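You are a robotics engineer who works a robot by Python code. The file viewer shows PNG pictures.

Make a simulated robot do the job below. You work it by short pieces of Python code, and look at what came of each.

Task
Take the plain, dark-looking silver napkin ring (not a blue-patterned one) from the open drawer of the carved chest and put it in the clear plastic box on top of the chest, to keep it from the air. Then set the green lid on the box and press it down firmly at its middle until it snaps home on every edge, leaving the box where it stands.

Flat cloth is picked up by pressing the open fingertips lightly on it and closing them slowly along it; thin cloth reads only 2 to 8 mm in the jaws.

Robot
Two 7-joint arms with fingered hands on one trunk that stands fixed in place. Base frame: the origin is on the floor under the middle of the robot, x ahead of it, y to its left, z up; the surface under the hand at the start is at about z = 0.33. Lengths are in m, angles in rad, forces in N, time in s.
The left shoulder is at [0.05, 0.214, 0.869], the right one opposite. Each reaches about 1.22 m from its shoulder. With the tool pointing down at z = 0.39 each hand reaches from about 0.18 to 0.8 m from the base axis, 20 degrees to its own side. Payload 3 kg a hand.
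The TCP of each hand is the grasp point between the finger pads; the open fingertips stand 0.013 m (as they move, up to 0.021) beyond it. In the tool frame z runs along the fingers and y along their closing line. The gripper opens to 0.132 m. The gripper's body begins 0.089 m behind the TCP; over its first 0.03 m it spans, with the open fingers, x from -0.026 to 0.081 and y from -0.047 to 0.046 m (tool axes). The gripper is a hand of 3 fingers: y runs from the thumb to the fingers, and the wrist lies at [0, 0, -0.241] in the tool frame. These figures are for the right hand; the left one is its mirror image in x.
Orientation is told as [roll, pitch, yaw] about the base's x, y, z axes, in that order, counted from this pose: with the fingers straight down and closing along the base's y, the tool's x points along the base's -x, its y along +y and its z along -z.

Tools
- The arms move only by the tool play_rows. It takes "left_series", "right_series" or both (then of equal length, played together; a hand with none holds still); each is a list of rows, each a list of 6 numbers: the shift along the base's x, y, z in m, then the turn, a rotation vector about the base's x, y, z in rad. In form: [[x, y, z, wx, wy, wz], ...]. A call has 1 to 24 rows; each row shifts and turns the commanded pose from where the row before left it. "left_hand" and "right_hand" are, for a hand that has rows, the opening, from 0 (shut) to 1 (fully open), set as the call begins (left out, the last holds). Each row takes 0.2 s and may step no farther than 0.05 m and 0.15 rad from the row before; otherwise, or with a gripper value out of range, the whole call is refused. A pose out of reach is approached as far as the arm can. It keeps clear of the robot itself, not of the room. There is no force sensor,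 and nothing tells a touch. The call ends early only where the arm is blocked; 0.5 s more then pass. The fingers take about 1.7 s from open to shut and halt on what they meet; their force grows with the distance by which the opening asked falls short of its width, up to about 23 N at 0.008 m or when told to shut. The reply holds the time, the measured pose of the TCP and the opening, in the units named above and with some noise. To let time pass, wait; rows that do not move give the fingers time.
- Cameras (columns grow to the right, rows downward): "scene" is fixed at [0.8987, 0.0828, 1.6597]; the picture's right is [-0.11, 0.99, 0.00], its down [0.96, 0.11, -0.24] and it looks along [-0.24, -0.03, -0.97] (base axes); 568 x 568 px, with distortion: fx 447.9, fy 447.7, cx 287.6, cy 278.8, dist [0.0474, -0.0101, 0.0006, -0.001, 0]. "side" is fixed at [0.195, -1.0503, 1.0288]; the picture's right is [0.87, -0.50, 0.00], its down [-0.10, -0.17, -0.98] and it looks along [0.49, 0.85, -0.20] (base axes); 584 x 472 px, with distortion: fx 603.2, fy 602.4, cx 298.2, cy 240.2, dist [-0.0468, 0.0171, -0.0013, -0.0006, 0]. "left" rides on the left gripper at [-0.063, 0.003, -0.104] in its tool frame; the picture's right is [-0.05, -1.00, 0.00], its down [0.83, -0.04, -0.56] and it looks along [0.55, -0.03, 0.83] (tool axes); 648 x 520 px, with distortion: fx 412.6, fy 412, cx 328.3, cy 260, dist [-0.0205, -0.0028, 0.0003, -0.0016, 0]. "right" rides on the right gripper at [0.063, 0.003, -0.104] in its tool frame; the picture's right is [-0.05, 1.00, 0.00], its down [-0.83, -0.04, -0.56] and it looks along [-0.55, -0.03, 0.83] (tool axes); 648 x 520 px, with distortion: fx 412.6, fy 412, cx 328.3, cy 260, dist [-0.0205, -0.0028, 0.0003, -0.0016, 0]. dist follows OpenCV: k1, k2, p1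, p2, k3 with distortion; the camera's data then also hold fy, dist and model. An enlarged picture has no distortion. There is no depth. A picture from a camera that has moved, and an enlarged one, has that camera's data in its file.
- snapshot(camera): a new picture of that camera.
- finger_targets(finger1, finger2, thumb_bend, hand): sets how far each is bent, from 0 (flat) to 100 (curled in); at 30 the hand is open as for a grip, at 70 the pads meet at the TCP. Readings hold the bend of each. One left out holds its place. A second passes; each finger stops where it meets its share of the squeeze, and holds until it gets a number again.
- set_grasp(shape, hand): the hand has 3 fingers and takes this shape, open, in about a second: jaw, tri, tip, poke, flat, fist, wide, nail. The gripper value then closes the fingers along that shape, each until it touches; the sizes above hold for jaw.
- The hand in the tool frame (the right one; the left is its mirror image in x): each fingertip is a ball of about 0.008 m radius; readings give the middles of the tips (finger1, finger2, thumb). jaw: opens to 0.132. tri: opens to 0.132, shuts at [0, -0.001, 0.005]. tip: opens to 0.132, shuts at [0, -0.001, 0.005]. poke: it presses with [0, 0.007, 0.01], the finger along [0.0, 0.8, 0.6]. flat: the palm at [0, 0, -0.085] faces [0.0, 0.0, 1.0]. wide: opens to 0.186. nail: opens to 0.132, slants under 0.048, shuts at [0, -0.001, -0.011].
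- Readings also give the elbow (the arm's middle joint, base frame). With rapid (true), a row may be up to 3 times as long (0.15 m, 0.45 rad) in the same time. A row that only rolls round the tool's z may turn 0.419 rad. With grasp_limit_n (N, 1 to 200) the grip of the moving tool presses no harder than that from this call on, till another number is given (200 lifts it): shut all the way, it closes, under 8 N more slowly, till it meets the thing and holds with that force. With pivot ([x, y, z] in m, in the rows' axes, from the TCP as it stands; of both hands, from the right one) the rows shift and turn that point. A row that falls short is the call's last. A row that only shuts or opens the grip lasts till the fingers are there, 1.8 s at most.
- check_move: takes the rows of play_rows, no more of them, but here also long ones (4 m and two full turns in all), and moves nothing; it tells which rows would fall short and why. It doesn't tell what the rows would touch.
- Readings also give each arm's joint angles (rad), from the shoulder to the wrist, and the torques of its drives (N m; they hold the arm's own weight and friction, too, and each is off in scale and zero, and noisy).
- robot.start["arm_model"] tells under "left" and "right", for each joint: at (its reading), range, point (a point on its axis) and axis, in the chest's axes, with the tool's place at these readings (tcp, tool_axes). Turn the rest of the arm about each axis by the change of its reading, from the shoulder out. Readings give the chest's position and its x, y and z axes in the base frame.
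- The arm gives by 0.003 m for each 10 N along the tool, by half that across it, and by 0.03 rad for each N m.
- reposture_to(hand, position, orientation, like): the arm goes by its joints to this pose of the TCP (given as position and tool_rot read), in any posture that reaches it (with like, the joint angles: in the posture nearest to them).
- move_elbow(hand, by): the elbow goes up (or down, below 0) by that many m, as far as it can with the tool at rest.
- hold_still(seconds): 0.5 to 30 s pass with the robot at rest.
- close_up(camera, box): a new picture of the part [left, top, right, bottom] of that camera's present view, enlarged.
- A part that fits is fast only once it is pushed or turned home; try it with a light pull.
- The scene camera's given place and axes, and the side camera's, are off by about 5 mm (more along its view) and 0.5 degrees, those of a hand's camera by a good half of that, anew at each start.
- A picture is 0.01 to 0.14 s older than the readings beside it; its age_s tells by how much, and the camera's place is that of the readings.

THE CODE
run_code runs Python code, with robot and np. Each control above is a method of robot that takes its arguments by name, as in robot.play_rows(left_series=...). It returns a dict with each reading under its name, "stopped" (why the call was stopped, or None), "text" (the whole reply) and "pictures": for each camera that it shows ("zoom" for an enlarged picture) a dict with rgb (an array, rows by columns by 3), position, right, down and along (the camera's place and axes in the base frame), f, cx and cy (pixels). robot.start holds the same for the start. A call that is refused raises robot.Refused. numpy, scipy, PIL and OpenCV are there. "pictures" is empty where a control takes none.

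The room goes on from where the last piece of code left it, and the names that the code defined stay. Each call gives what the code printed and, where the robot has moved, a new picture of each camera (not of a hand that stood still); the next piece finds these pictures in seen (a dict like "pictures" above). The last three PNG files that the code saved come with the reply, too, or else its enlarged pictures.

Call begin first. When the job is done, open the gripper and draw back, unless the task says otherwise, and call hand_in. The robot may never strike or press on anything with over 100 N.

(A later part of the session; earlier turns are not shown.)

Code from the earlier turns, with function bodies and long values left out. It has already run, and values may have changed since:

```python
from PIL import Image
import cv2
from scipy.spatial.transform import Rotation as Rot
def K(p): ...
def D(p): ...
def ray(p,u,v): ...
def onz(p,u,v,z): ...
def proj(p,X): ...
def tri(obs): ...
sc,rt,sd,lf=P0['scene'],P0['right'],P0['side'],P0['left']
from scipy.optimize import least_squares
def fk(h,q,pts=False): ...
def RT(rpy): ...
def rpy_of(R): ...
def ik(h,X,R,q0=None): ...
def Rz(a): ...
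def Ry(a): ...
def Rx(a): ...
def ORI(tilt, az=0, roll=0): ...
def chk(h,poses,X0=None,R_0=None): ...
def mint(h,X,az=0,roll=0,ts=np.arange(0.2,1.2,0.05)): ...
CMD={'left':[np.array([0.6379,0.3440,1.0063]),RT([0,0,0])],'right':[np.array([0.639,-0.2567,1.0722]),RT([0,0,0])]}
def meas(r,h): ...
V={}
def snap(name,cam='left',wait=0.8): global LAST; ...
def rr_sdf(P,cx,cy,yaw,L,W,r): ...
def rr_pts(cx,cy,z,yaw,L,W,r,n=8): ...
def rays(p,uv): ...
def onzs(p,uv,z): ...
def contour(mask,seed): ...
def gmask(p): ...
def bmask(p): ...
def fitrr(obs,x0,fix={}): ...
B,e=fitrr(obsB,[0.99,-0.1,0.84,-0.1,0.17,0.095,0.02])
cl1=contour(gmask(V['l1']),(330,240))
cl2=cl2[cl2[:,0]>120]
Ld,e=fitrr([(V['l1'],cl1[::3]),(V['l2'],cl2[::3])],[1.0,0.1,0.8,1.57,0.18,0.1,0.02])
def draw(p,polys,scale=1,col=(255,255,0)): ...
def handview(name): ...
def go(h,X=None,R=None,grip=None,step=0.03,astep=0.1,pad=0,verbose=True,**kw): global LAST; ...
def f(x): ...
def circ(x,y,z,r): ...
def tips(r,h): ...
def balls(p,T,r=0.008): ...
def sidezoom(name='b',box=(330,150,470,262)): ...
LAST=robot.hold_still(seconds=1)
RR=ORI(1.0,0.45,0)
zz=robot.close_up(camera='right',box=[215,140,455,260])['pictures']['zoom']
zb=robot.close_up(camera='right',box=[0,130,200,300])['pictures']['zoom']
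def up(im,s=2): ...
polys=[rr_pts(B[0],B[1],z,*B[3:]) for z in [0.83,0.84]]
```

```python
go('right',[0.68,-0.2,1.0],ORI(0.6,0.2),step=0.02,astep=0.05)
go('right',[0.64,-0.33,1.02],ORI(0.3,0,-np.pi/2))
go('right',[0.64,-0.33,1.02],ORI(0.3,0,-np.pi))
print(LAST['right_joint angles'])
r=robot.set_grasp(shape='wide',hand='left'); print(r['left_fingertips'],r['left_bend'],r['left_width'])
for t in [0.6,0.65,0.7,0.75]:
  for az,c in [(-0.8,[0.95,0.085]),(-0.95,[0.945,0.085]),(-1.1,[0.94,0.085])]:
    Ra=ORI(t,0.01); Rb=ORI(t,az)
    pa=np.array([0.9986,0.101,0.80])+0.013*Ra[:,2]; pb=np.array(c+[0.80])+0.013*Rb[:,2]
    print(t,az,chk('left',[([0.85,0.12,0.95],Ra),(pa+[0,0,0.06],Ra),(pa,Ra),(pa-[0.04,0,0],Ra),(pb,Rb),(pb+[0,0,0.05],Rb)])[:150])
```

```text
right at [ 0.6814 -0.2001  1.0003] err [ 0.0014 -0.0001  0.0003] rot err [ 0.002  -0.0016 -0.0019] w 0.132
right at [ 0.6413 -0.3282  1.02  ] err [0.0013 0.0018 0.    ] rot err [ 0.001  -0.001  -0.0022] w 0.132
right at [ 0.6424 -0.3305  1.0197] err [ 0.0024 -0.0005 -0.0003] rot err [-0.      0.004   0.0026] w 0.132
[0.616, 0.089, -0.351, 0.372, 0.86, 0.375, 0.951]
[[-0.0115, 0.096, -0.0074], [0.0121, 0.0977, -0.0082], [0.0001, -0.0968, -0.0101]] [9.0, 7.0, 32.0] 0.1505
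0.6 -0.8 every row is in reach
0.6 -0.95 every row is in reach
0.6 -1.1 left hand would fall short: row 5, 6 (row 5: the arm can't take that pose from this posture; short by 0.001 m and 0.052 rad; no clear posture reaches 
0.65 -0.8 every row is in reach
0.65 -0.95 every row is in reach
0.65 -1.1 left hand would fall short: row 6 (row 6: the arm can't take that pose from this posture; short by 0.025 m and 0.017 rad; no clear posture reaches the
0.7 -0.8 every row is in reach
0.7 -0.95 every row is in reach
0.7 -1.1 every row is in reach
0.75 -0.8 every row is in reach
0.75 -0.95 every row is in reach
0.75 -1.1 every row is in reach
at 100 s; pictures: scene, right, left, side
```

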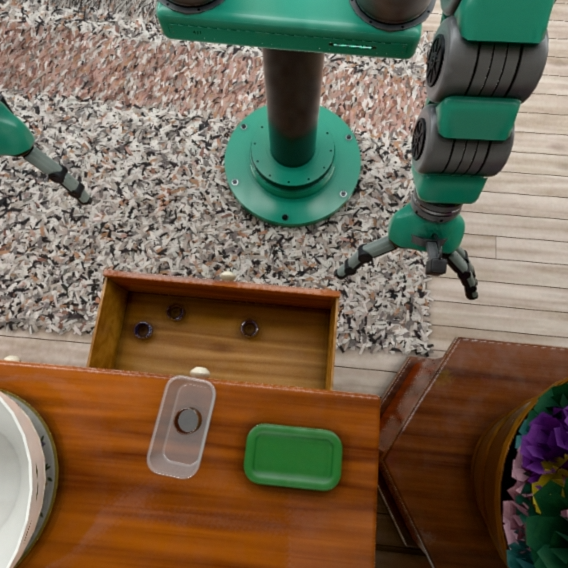

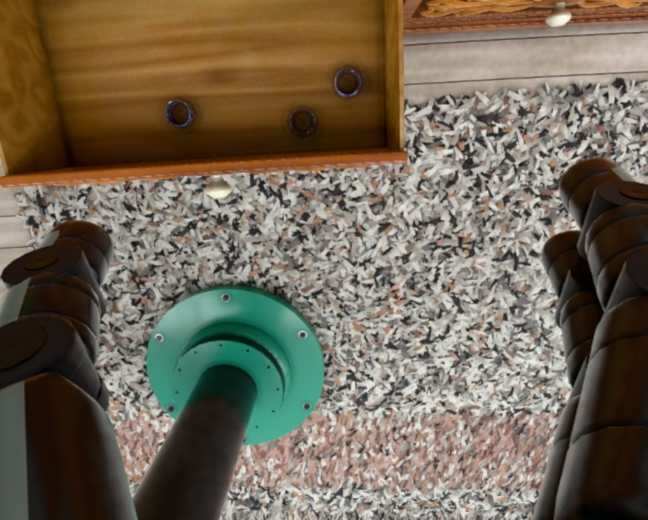

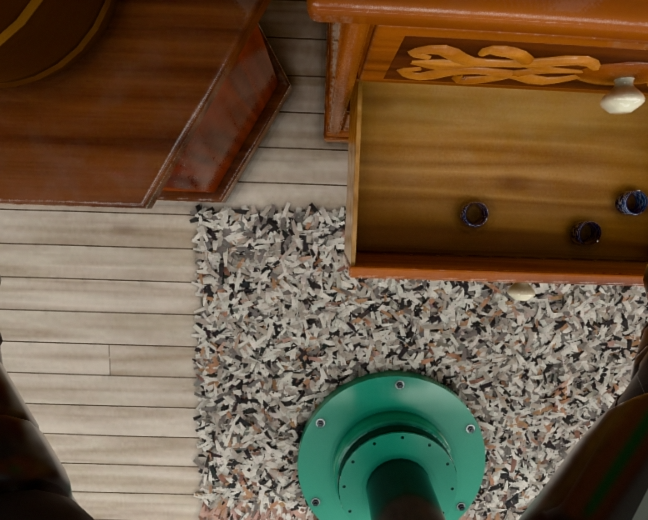

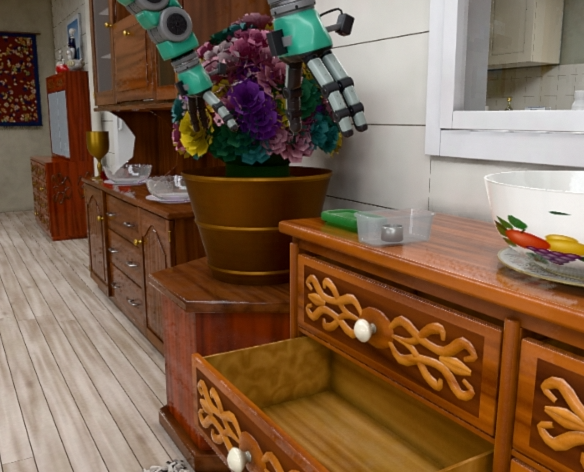

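```python
print('edge',onz(V['l3'],400,466,0.781),onz(V['l3'],400,473,0.775),onz(V['l1'],300,408,0.781),onz(V['l1'],300,412,0.775))
TW=0.66
Ra=ORI(TW,0.01)
LAST=robot.hold_still(seconds=0.5); print(LAST['left_fingertips'],LAST['left_bend'],LAST['left_width'])
go('left',[0.85,0.12,0.96],Ra,step=0.025,astep=0.07)
pa=np.array([1.0,0.1005,0.799])+0.012*Ra[:,2]
go('left',pa+[0,0,0.045],step=0.02)
snap('w1'); T=tips(LAST,'left'); print(T)
def scenezoom(name,box=(215,385,375,545)):
    zz=robot.close_up(camera='scene',box=list(box))['pictures']['zoom']; V[name]=zz; return zz
zz=scenezoom('w1s')
Image.fromarray(draw(zz,balls(zz,T)+[rr_pts(*Ld)],2)).save('a.png')
```

```text
edge [ 0.8881 -0.1646  0.781 ] [ 0.8828 -0.1658  0.775 ] [0.885  0.1194 0.781 ] [0.8808 0.1195 0.775 ]
[[-0.012, 0.102, -0.0131], [0.0114, 0.1022, -0.0131], [-0.0001, -0.101, -0.0147]] [2.0, 2.0, 0.0] 0.185
left at [0.8479 0.1199 0.9586] err [-0.0021 -0.0001 -0.0014] rot err [-0.0024 -0.001   0.0002] w 0.1851
left at [1.0072 0.0979 0.8343] err [-0.0002 -0.0027 -0.0002] rot err [-0.0032  0.004  -0.0014] w 0.1851
[[ 1.0075  0.2002  0.8517]
 [ 0.989   0.2002  0.8373]
 [ 0.9988 -0.0029  0.8463]]
at 106 s; pictures: scene, left, side, w1.png, a.png
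```

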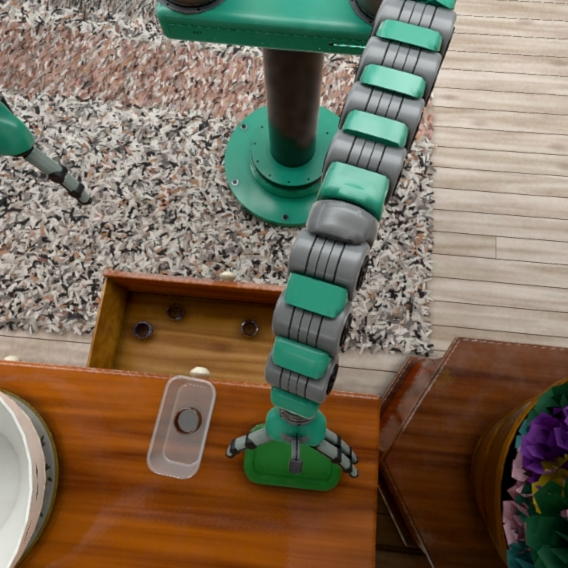

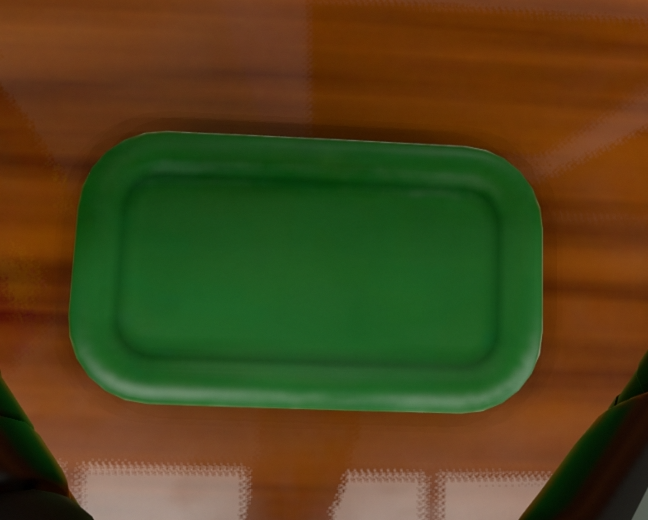

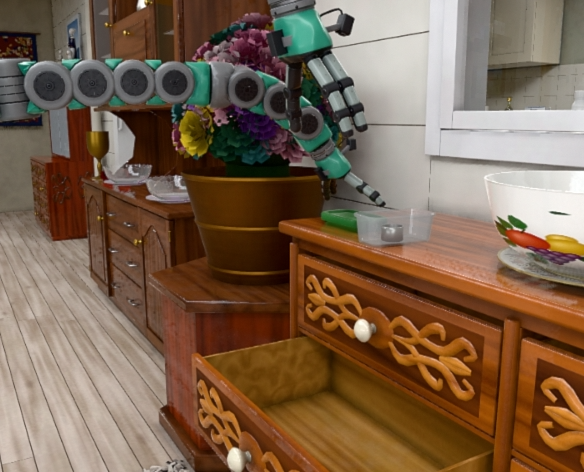

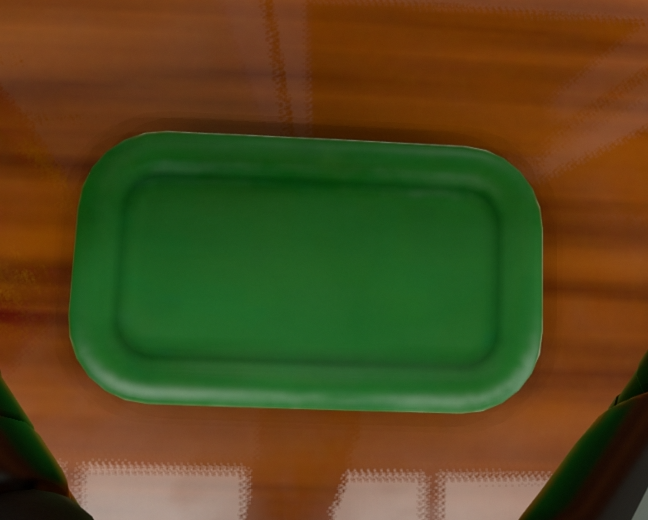

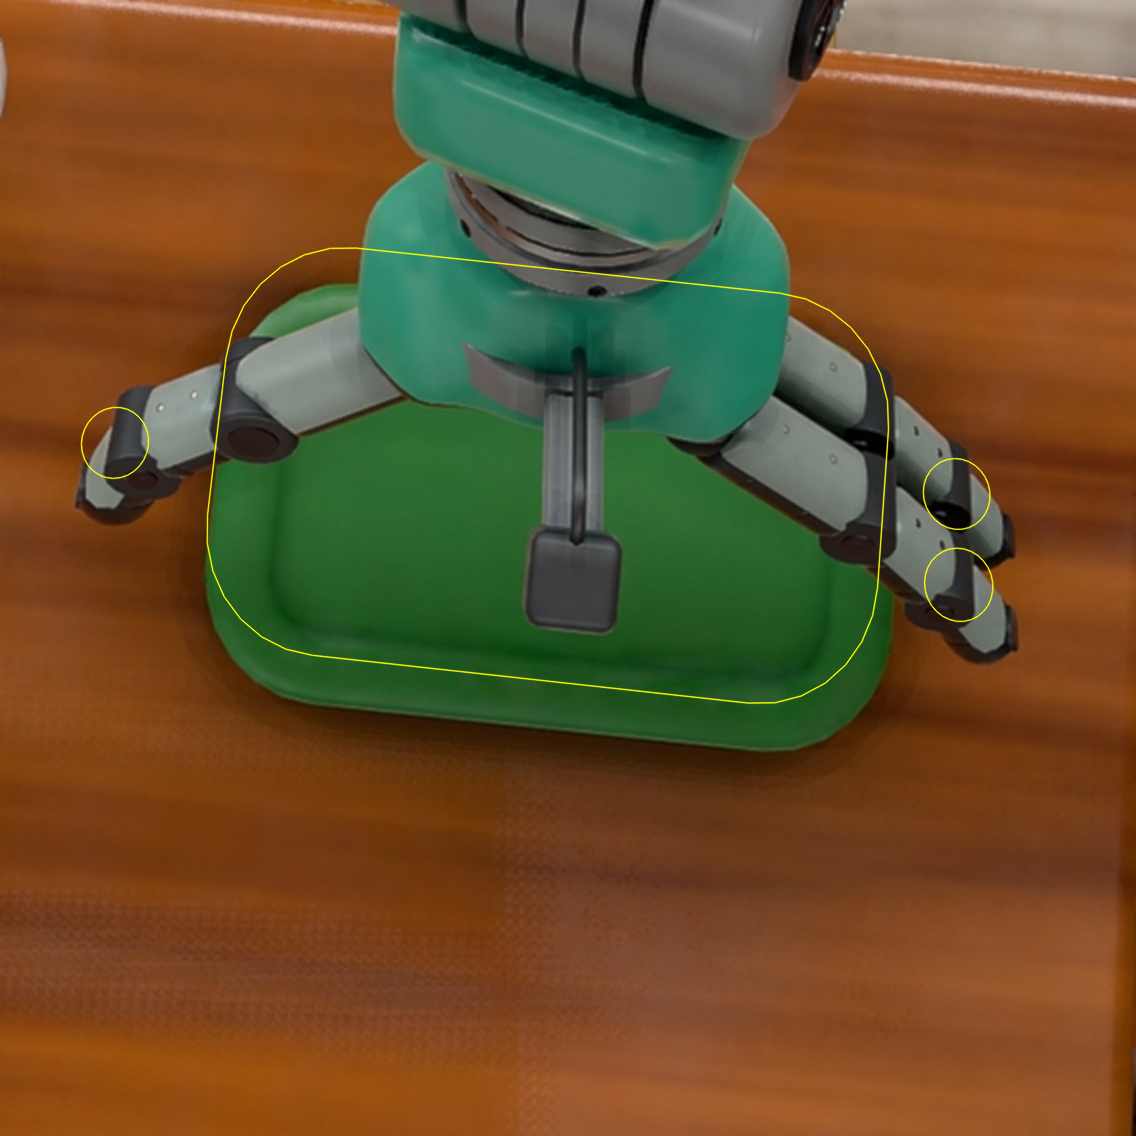

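```python
pa=np.array([1.0,0.1035,0.802])+0.0135*Ra[:,2]
go('left',pa+[0,0,0.018],step=0.01); print(tips(LAST,'left'))
go('left',pa,step=0.004)
snap('w2',wait=0.5); T=tips(LAST,'left'); print(T,LAST['left_fingertips'])
zz=scenezoom('w2s'); Image.fromarray(up(zz['rgb'])).save('a.png')
sidezoom('b',(300,170,410,258))
```

```text
left at [1.0089 0.1011 0.8086] err [ 0.0006 -0.0025 -0.0007] rot err [-0.0032 -0.      0.0005] w 0.1851
[[1.0093 0.2032 0.826 ]
 [0.9908 0.2031 0.8116]
 [1.001  0.     0.8206]]
left at [1.0087 0.1044 0.7911] err [ 0.0004  0.0008 -0.0002] rot err [ 0.0024 -0.001  -0.0032] w 0.1853
[[1.0097 0.2063 0.8091]
 [0.9908 0.2065 0.7944]
 [1.0006 0.0032 0.8025]] [[-0.012, 0.102, -0.0131], [0.0119, 0.1023, -0.0129], [-0.0001, -0.101, -0.0147]]
at 109 s; pictures: scene, left, side, w2.png, a.png, b.png
```

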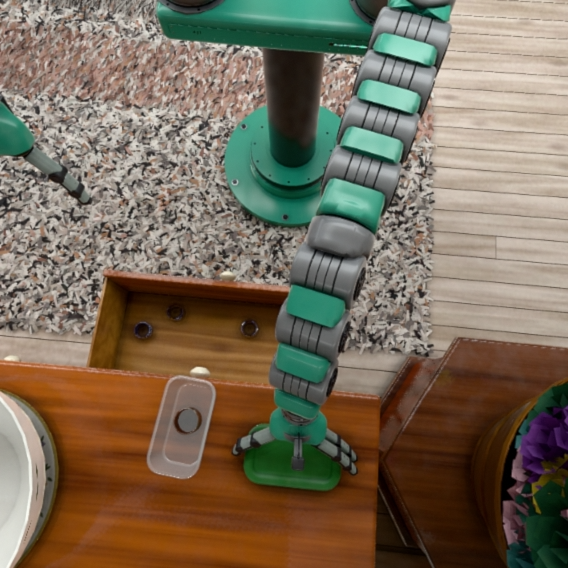

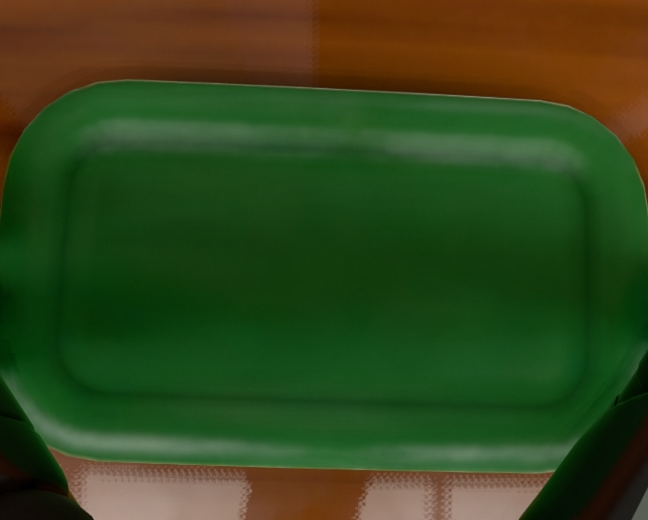

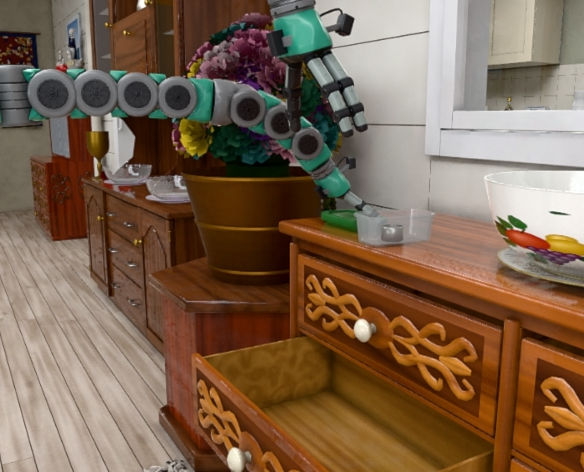

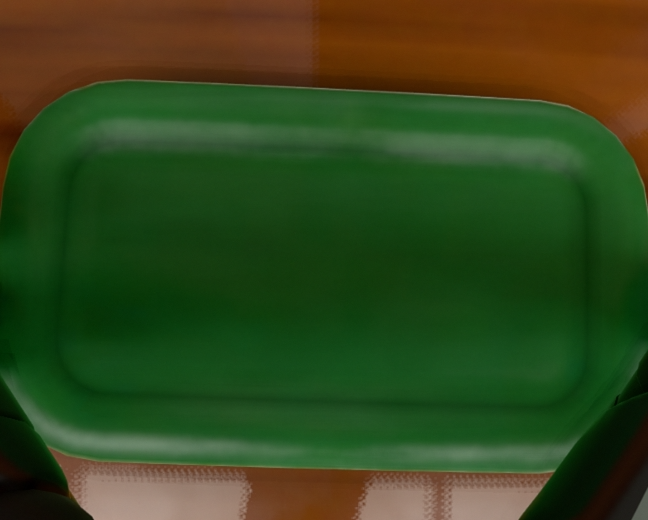

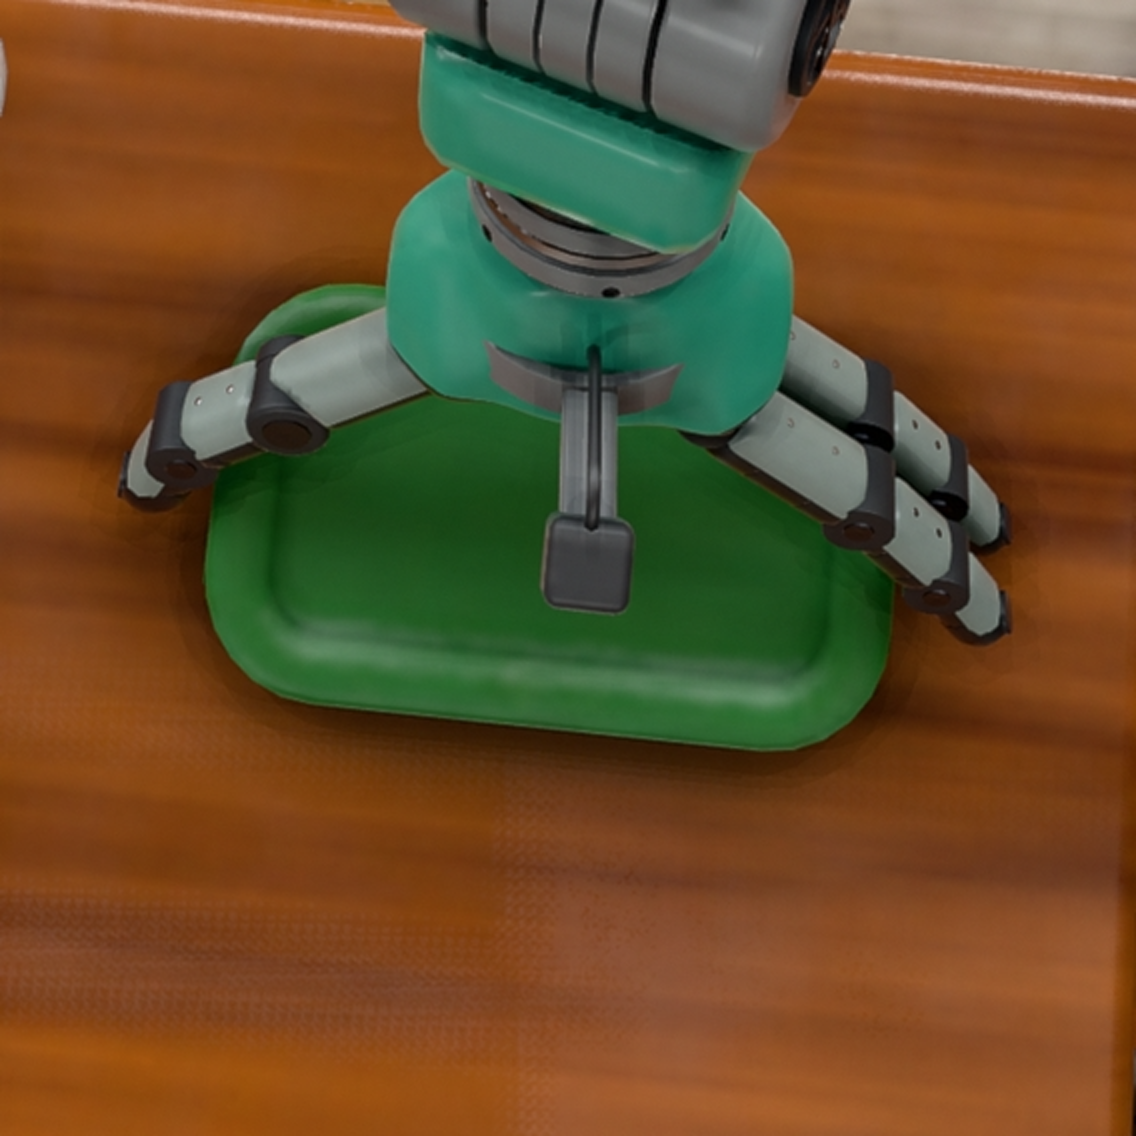

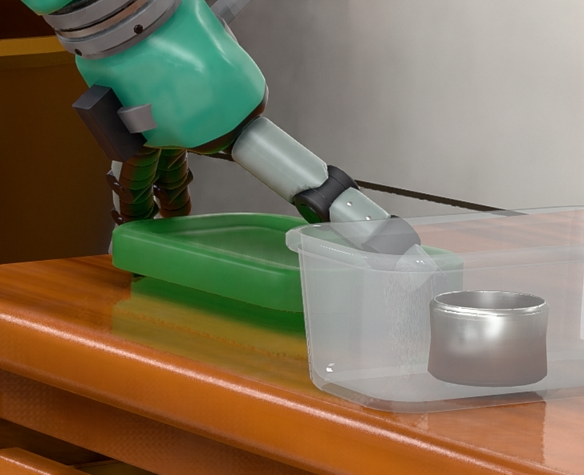

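```python
pa2=pa+[-0.002,-0.002,0.002]
go('left',pa2,step=0.004)
r=go('left',grip=0.8,grasp_limit_n=6,pad=5); print(r['left_fingertips'],r['left_bend']); print(tips(r,'left'))
snap('w3',wait=0.6); print(LAST['left_fingertips'],LAST['left_width'])
sidezoom('a',(300,170,410,258))
go('left',pa2+[0,0,0.006],step=0.002)
snap('w4',wait=0.5); print(LAST['left_fingertips'],LAST['left_width'])
sidezoom('b',(300,170,410,258))
```

```text
left at [1.0071 0.1006 0.7917] err [ 0.0008 -0.001  -0.0016] rot err [-0.     0.002 -0.002] w 0.1853
left at [1.0061 0.1    0.7929] err [-0.0002 -0.0016 -0.0004] rot err [-0.0032  0.002  -0.0004] w 0.1728
[[-0.0124, 0.0912, -0.007], [0.0118, 0.0995, -0.011], [0.0001, -0.0955, -0.0086]] [13.0, 5.0, 0.0]
[[1.0108 0.1913 0.8057]
 [0.9891 0.1993 0.7941]
 [1.0017 0.0045 0.7999]]
[[-0.0121, 0.0904, -0.0055], [0.0116, 0.0987, -0.0106], [-0.0001, -0.0945, -0.01]] 0.174
left at [1.0058 0.1007 0.7986] err [-0.0005 -0.0009 -0.0007] rot err [-0.0008  0.001   0.0014] w 0.1741
[[-0.0129, 0.0918, -0.0059], [0.0118, 0.0984, -0.0109], [0.0004, -0.0943, -0.0092]] 0.1723
at 113 s; pictures: scene, left, side, a.png, w4.png, b.png
```

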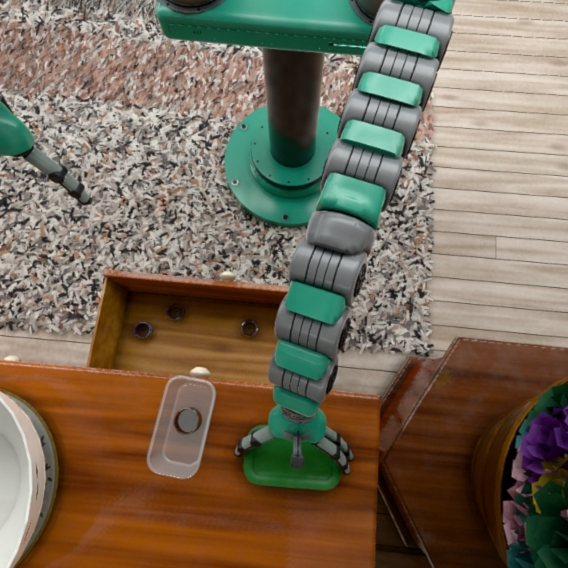

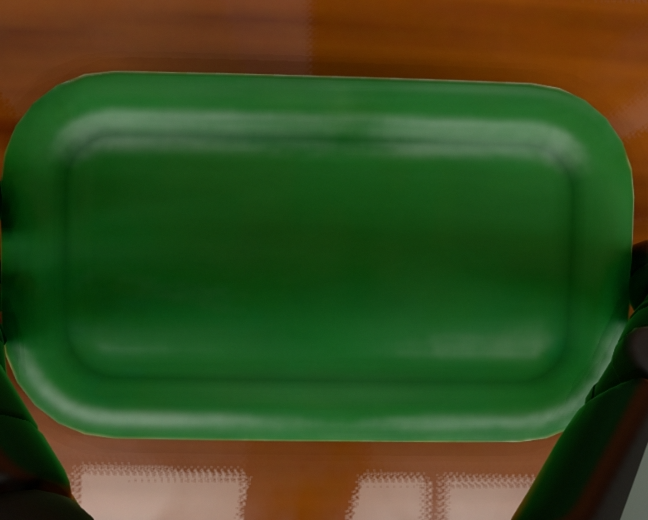

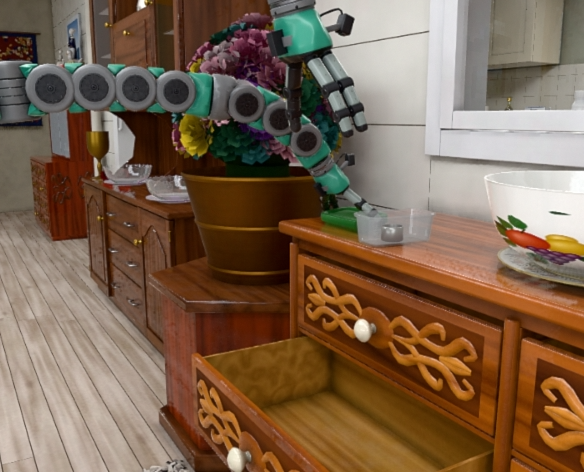

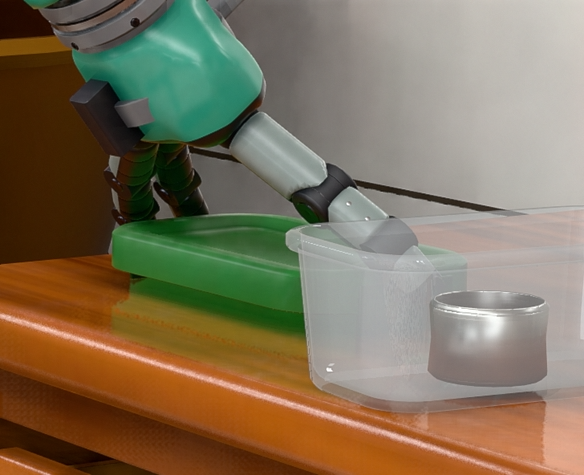

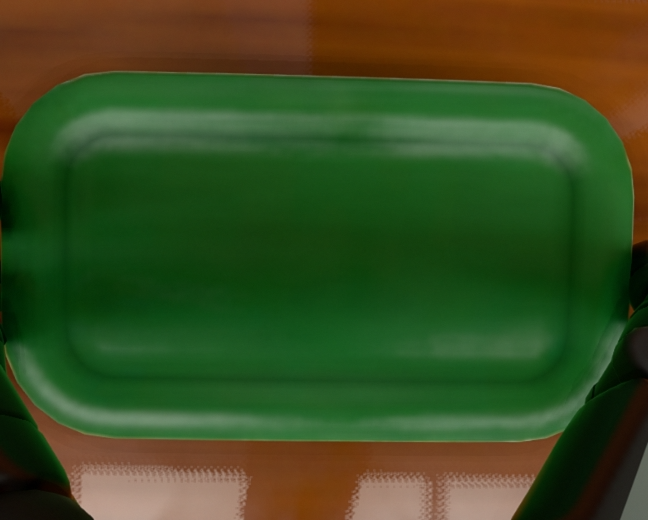

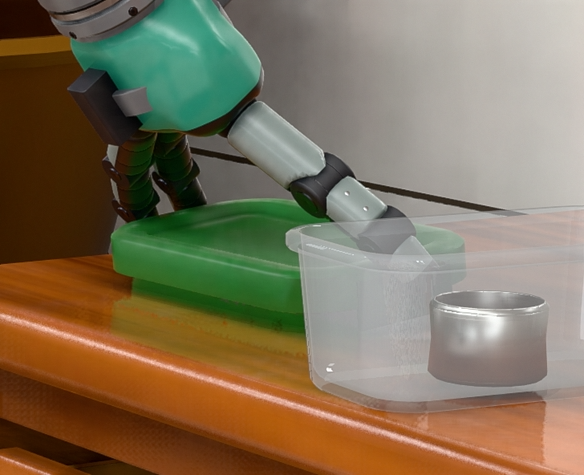

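```python
best=None
for dist in np.arange(1.5,2.3,0.01):
    o,d=ray(sd,257,172); c=o+d*dist; rad=75/603*dist
    e=onz(sc,472,478,c[2]); m=abs(np.linalg.norm(e[:2]-c[:2])-rad)
    if best is None or m<best[0]: best=(m,c,rad,dist)
print('pot',best,'flower radius',86/603*best[3])
c0=pa2-0.0135*Ra[:,2]
def turn_to(c,az,dz=0.003):
    R=ORI(TW,az); return np.r_[c,c0[2]+dz]+0.0135*R[:,2],R
ps=[turn_to([0.985,0.105],-0.2),turn_to([0.972,0.11],-0.55),turn_to([0.97,0.11],-0.92)]
print(chk('left',ps+[(ps[-1][0]+[0,0,0.05],ps[-1][1])]))
for X,R in ps[:2]:
    go('left',X,R,step=0.004,astep=0.03)
print(LAST['left_joint angles'],LAST['left_elbow'])
```

```text
pot (np.float64(0.002983706386294277), array([1.0121, 0.6239, 0.8669]), np.float64(0.23258706467661697), np.float64(1.8700000000000003)) flower radius 0.26669983416252074
left hand would fall short: row 4 (row 4: the arm can't take that pose from this posture; short by 0.04 m and 0.035 rad; no clear posture reaches the last pose from here; it does with the tool turned by [0.244, 0.0, 0.105] rad about the base axes)
left at [0.9917 0.1016 0.796 ] err [-0.0014 -0.0018 -0.0003] rot err [0.0037 0.0023 0.0044] w 0.1745
left at [0.9778 0.1056 0.7958] err [-0.0013 -0.0001 -0.0005] rot err [0.0037 0.0001 0.0044] w 0.1726
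[0.483, 0.55, -0.339, -0.035, 0.201, 0.344, 1.15] [0.5861, 0.2517, 1.0366]
at 118 s; pictures: scene, left, side
```

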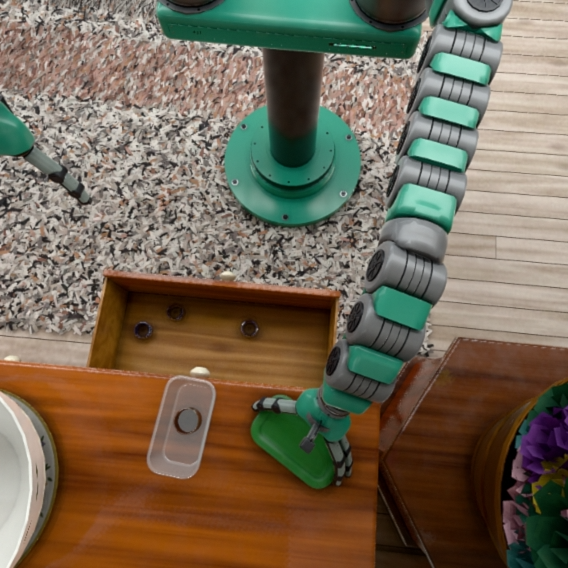

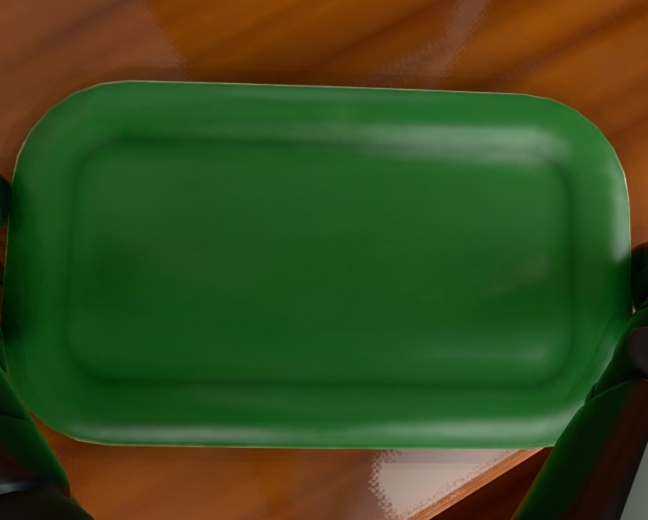

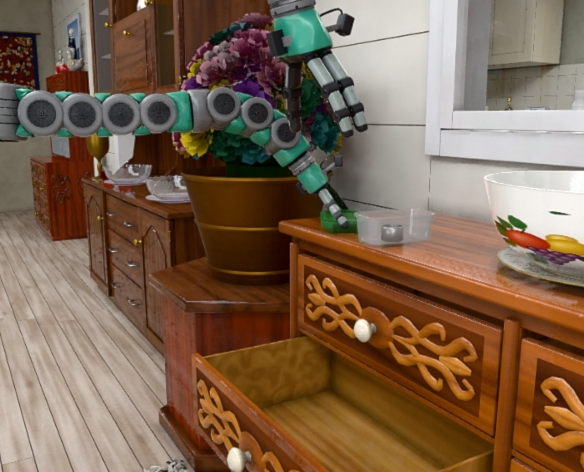

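```python
X,R=turn_to([0.97,0.11],-0.90)
Xd=X-[0,0,0.003]
out=Xd-0.05*R[:,2]+[0,0,0.005]
s=chk('left',[(X,R),(Xd,R),(out,R),([0.92,0.13,0.90],ORI(0.68,-0.4))]); print(s)
assert 'every' in s
go('left',X,R,step=0.004,astep=0.03)
go('left',Xd,R,step=0.002)
go('left',grip=1.0,pad=4)
go('left',out,R,step=0.006)
go('left',[0.92,0.13,0.90],ORI(0.68,-0.4),step=0.015,astep=0.05)
print(LAST['left_joint angles'],LAST['left_elbow'])
```

```text
every row is in reach
left at [0.9733 0.104  0.7957] err [-0.0018  0.0005 -0.0006] rot err [0.0008 0.0006 0.025 ] w 0.172
left at [0.9728 0.1037 0.7957] err [-0.0023  0.0002  0.0024] rot err [0.0021 0.0006 0.0236] w 0.1722
left at [0.9737 0.1043 0.7923] err [-0.0014  0.0008 -0.001 ] rot err [ 0.003  -0.0006  0.0238] w 0.186
left at [0.9546 0.1258 0.8356] err [-0.0015 -0.0017 -0.0022] rot err [0.0011 0.0019 0.0224] w 0.186
left at [0.9188 0.1287 0.9001] err [-0.0012 -0.0013  0.0001] rot err [ 0.0058 -0.0002  0.0194] w 0.186
[0.017, 0.325, -0.026, 0.25, 0.459, 0.187, 0.911] [0.5269, 0.2051, 1.2332]
at 129 s; pictures: scene, left, side
```

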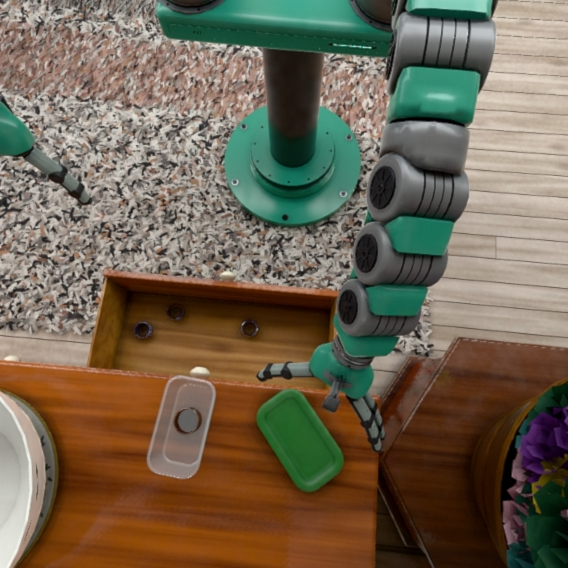

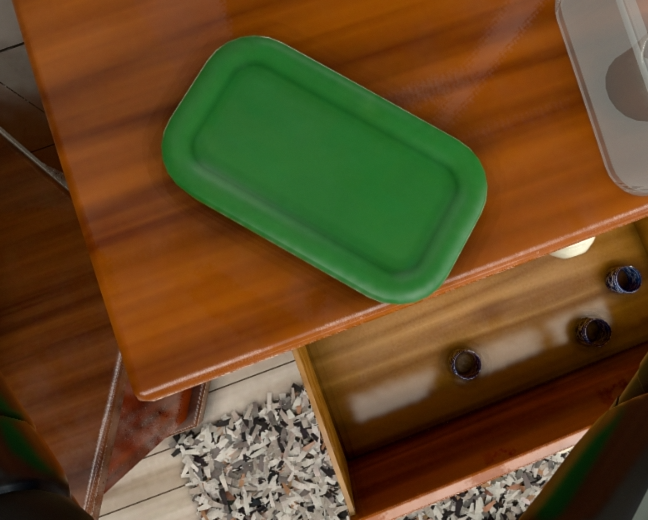

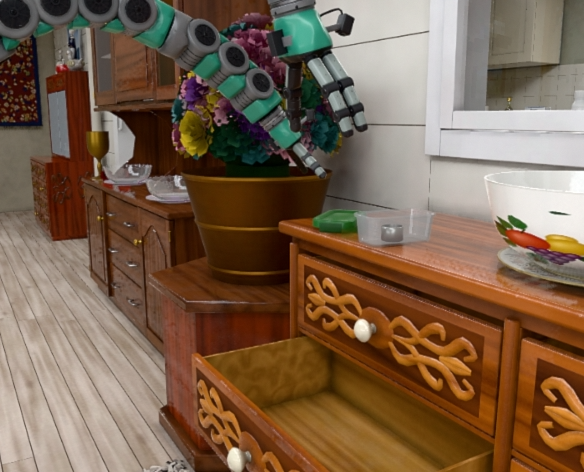

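```python
CMD['left'][1]=Rz(0.02)@CMD['left'][1]
snap('n1')
cl=contour(gmask(V['n1']),(320,170))
L2,e=fitrr([(V['n1'],cl[::3])],[0.97,0.11,0.8056,0.68,0.17,0.098,0.03],{2:0.805}); print(L2,e)
zz=scenezoom('n1s',(240,378,360,498)); cs=contour(gmask(zz),(280,290))
print(fitrr([(zz,cs[::4])],L2,{2:0.805}))
for off in [0,0.015]:
  for t in [0.62,0.66,0.70,0.74,0.78]:
    Rg=ORI(t,L2[3]); Rb=ORI(t,-0.09)
    pg=np.array([L2[0]-off*np.cos(L2[3]),L2[1]-off*np.sin(L2[3]),0.799])-0.005*Rg[:,2]
    pb=np.array([B[0]-off,-0.095,0.842])-0.005*Rb[:,2]
    print(off,t,chk('left',[([0.92,0.1,0.92],ORI(t,0.2)),(pg+[0,0,0.06],Rg),(pg,Rg),(pg+[0,0,0.09],Rg),(pb+[0,0,0.05],Rb),(pb,Rb)])[:140])
```

```text
[0.9695 0.1108 0.805  0.7164 0.1701 0.0984 0.0309] 0.0001435655089301914
(array([0.9773, 0.1129, 0.805 , 0.72  , 0.172 , 0.0987, 0.0309]), np.float64(9.785574754213149e-05))
0 0.62 left hand would fall short: row 2, 3, 4, 5 (row 2: the arm can't take that pose from this posture; short by 0.009 m and 0.07 rad; another po
0 0.66 left hand would fall short: row 2, 3, 4 (row 2: the arm can't take that pose from this posture; short by 0.005 m and 0.035 rad; another post
0 0.7 left hand would fall short: row 4 (row 4: the arm can't take that pose from this posture; short by 0.024 m and 0.0 rad; another posture of t
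0 0.74 every row is in reach
0 0.78 every row is in reach
0.015 0.62 left hand would fall short: row 2, 4 (row 2: the arm can't take that pose from this posture; short by 0.003 m and 0.017 rad; another posture
0.015 0.66 every row is in reach
0.015 0.7 every row is in reach
0.015 0.74 every row is in reach
0.015 0.78 every row is in reach
at 129 s; pictures: scene, side, n1.png
```

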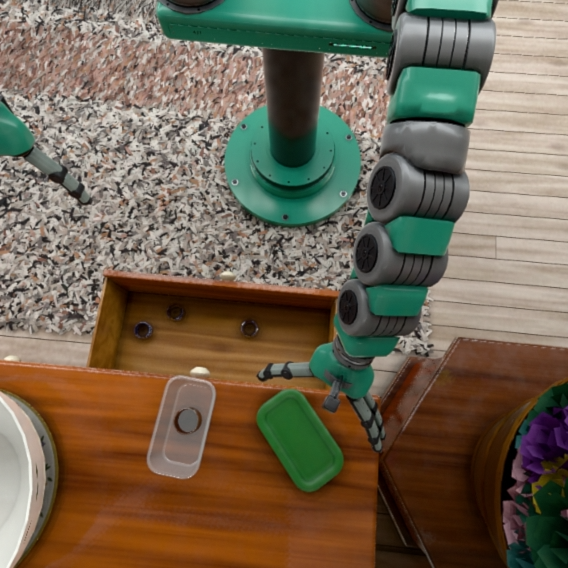

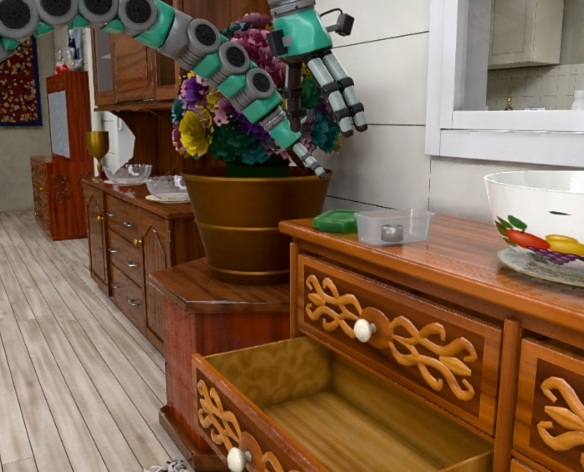

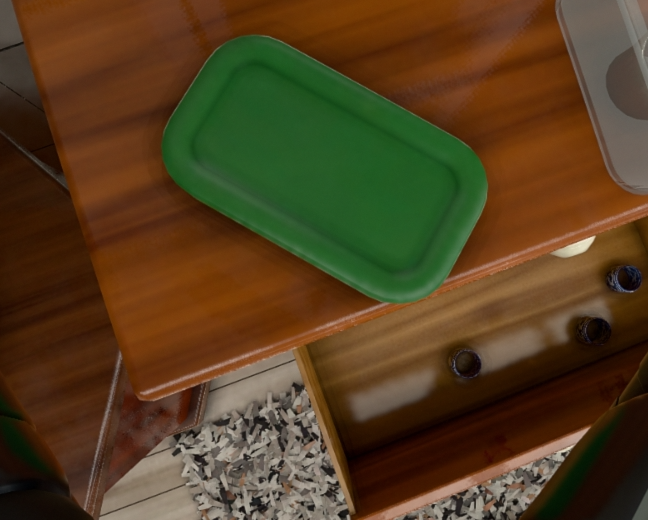

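```python
go('left',[0.93,0.11,0.93],ORI(0.9,0.0),step=0.015,astep=0.06)
robot.set_grasp(shape='jaw',hand='left')
CAL=[]
for g in [1.0,0.75,0.45,0.2]:
    go('left',grip=g,grasp_limit_n=200,verbose=False)
    Ts=[];
    for i in range(3):
        LAST=robot.hold_still(seconds=0.5); Ts.append(LAST['left_fingertips'])
    p=robot.snapshot(camera='left')['pictures']['left']
    CAL.append((p,np.mean(Ts,0),meas(LAST,'left')))
def dmask(p):
    a=p['rgb'].astype(int); return (a.max(2)<75)&((a[...,0]-a[...,2])<22)&((a[...,1]-a[...,2])<22)
ims=[]
for p,T,(X,R) in CAL:
    im=draw(p,balls(p,X+T@R.T),1); ims.append(np.vstack([im[120:330],np.repeat(dmask(p)[120:330,:,None]*np.uint8(255),3,2)]))
Image.fromarray(np.vstack([np.hstack(ims[:2]),np.hstack(ims[2:])])).save('a.png')
p,T,(X,R)=CAL[0]
print(R.T@(p['position']-X),R.T@p['right'],R.T@p['down'],R.T@p['along'])
p,T,(X,R)=CAL[1]
print(R.T@(p['position']-X),R.T@p['right'],R.T@p['down'],R.T@p['along'])
```

```text
left at [0.9294 0.109  0.9303] err [-0.0006 -0.001   0.0003] rot err [0.0012 0.005  0.0036] w 0.186
[-0.0615  0.0052 -0.1041] [-0.0516 -0.9987 -0.0035] [ 0.8304 -0.0409 -0.5558] [ 0.5549 -0.0316  0.8313]
[-0.0615  0.005  -0.1041] [-0.0516 -0.9987 -0.0015] [ 0.8304 -0.042  -0.5557] [ 0.5549 -0.03    0.8314]
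at 143 s; pictures: scene, left, side, a.png
```

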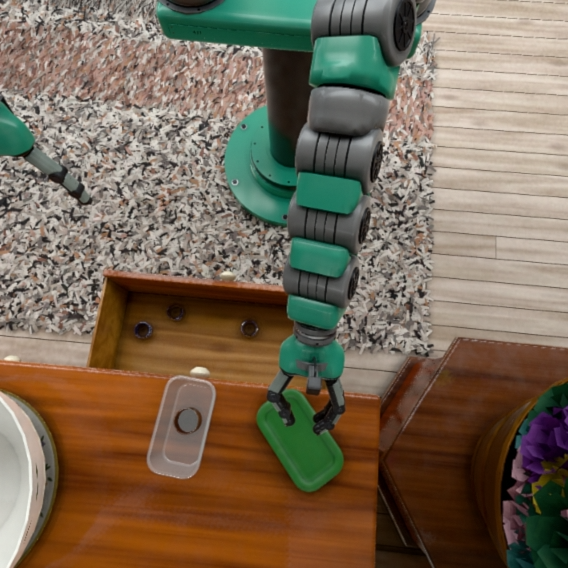

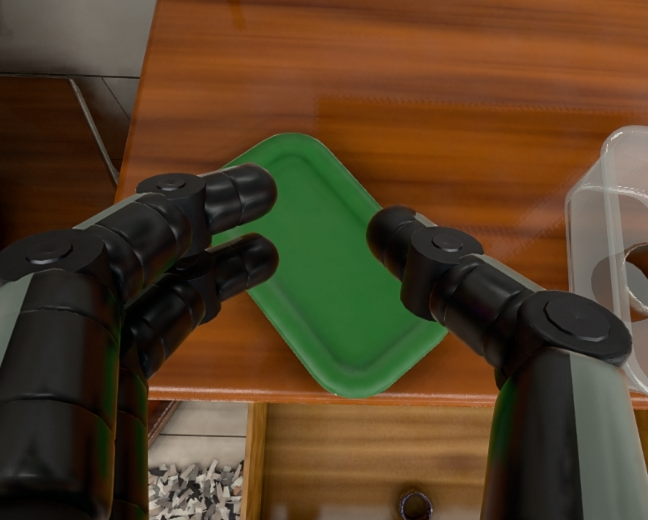

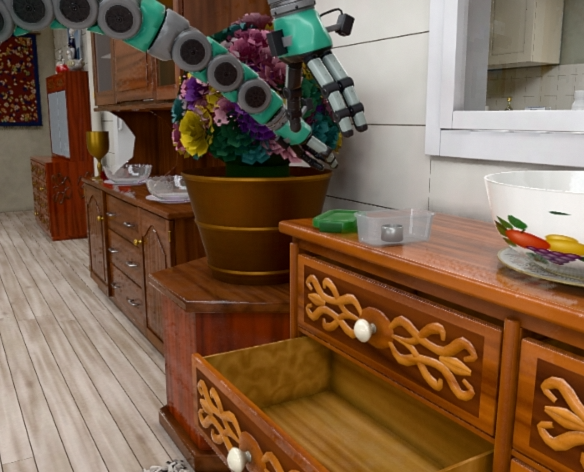

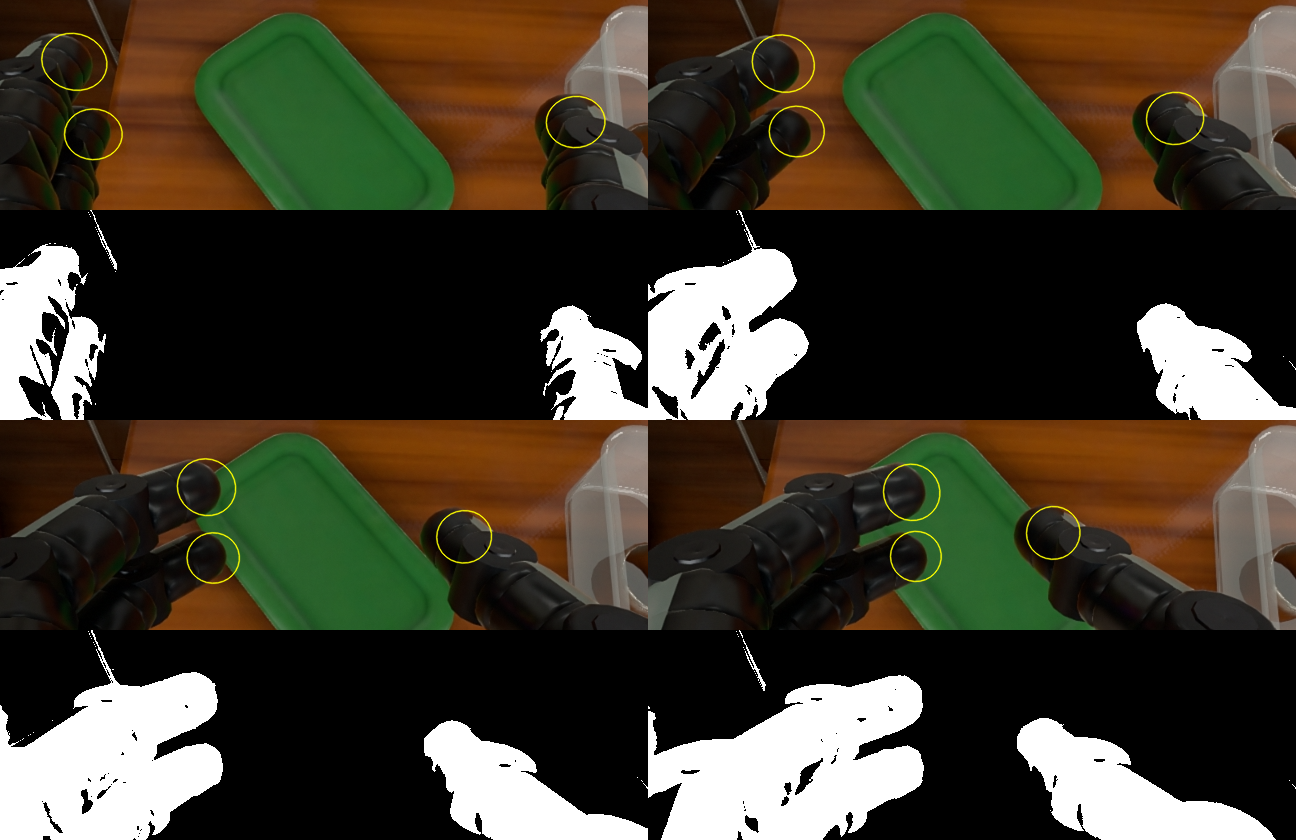

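```python
MN_t=np.array([-0.063,0.003,-0.104]); _a=np.array([[-0.0516,-0.9987,-0.0005],[0.8304,-0.0426,-0.5557],[0.5549,-0.029,0.8314]])
u_,_,vt=np.linalg.svd(_a); MN_R=u_@vt
def corr(p,c):
    A=np.array([p['right'],p['down'],p['along']]); q=dict(p)
    A2=Rot.from_rotvec(c[3:]).as_matrix()@A
    q['position']=np.array(p['position'])+A.T@c[:3]; q['right'],q['down'],q['along']=A2; return q
def toolcam(p):
    q=dict(p); q['position']=MN_t; q['right'],q['down'],q['along']=MN_R; return q
def radial_edge(img,c,angs,r0,r1,fn):
    out=[]; g=fn(img.astype(float))
    for a in angs:
        rs=np.arange(r0,r1,0.25); xs=c[0]+rs*np.cos(a); ys=c[1]+rs*np.sin(a)
        v=cv2.remap(g.astype(np.float32),xs[None].astype(np.float32),ys[None].astype(np.float32),cv2.INTER_LINEAR)[0]
        d=np.convolve(v,[1,1,1,0,-1,-1,-1],'same'); d[:4]=0; d[-4:]=0
        i=np.argmax(d); out.append((xs[i],ys[i]))
    return np.array(out)
TO=[]
for k,(p,T,_) in enumerate(CAL):
    tc=toolcam(p)
    for j in range(3):
        if k==0 and j<2: angs=np.radians(np.arange(-70,1,10))
        elif j<2: angs=np.radians(np.arange(-80,41,10))
        else: angs=np.radians(np.arange(-180 if k==0 else -200,-99,10))
        c=proj(tc,T[j])[0]+[-8,-3]
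        TO.append((tc,T[j],radial_edge(p['rgb'],c,angs,18,38,lambda a:a.max(2))))
def gcont(p,seed,keep=None):
    c=contour(gmask(p),seed); h,w=p['rgb'].shape[:2]
    c=c[(c[:,0]>3)&(c[:,0]<w-4)&(c[:,1]>3)&(c[:,1]<h-4)]
    return c if keep is None else c[keep(c)]
LO1=[(V['l1'],cl1[::6]),(V['l2'],cl2[cl2[:,0]<280][::6]),(V['w1'],gcont(V['w1'],(300,270))[::10]),(V['w2'],gcont(V['w2'],(300,270),lambda c:(c[:,1]<200)|((c[:,1]>440)&(c[:,0]>90)&(c[:,0]<530)))[::10])]
LO2=[(V['n1'],cl[::6]),(CAL[0][0],gcont(CAL[0][0],(320,260))[::6])]
def res(x):
    c=x[:6]; r=x[6]; l1=x[7:10]; l2=x[10:13]; z,L,W,rr=x[13:17]; out=[]
    for tc,T,uv in TO:
        o,d=rays(corr(tc,c),uv); d/=np.linalg.norm(d,axis=1)[:,None]; w=T-o
        out.append((np.linalg.norm(w-(d@w)[:,None]*d,axis=1)-r)*0.5)
    for obs,l,o0 in [(LO1,l1,0),(LO2,l2,4)]:
        for i,(p,uv) in enumerate(obs):
            n=x[17+3*(o0+i):20+3*(o0+i)]; q=corr(p,c); q['position']=q['position']+n
            out.append(rr_sdf(onzs(q,uv,z),*l,L,W,rr)*0.5); out.append(n*0.5)
    out.append(c[:3]*0.1); out.append(c[3:]*0.06)
    return np.concatenate(out)
x0=np.r_[np.zeros(6),0.008,Ld[0],Ld[1],Ld[3],L2[0],L2[1],L2[3],0.8056,0.17,0.098,0.03,np.zeros(18)]
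s=least_squares(res,x0,loss='soft_l1',f_scale=0.0004); CL=s.x[:6]
print('cam',CL,'r',s.x[6]); print(s.x[7:17]); print(s.x[17:].reshape(-1,3)); print(np.median(np.abs(s.fun)))
ims=[]
for k,(p,T,_) in enumerate(CAL):
    q=corr(toolcam(p),CL); im=draw(q,balls(q,T,s.x[6]),2)
    for tc,_,uv in TO[3*k:3*k+3]:
        for u,v in uv: cv2.circle(im,(int(u*2+.5),int(v*2+.5)),1,(255,0,0),-1)
    ims.append(im[280:600])
Image.fromarray(np.vstack(ims)).save('a.png'); XS=s.x
```

```text
cam [ 0.0029  0.0006  0.0006  0.0024  0.0036 -0.0041] r 0.007938760539182344
[0.9977 0.1004 1.5775 0.9664 0.1093 0.7127 0.8055 0.169  0.0972 0.03  ]
[[ 0.     -0.      0.0011]
 [ 0.0003  0.0004 -0.0011]
 [-0.0002  0.0002 -0.0002]
 [-0.0001 -0.0006  0.    ]
 [-0.0008 -0.     -0.0004]
 [ 0.0008  0.      0.0006]]
7.20226180078408e-05
at 143 s; pictures: a.png
```

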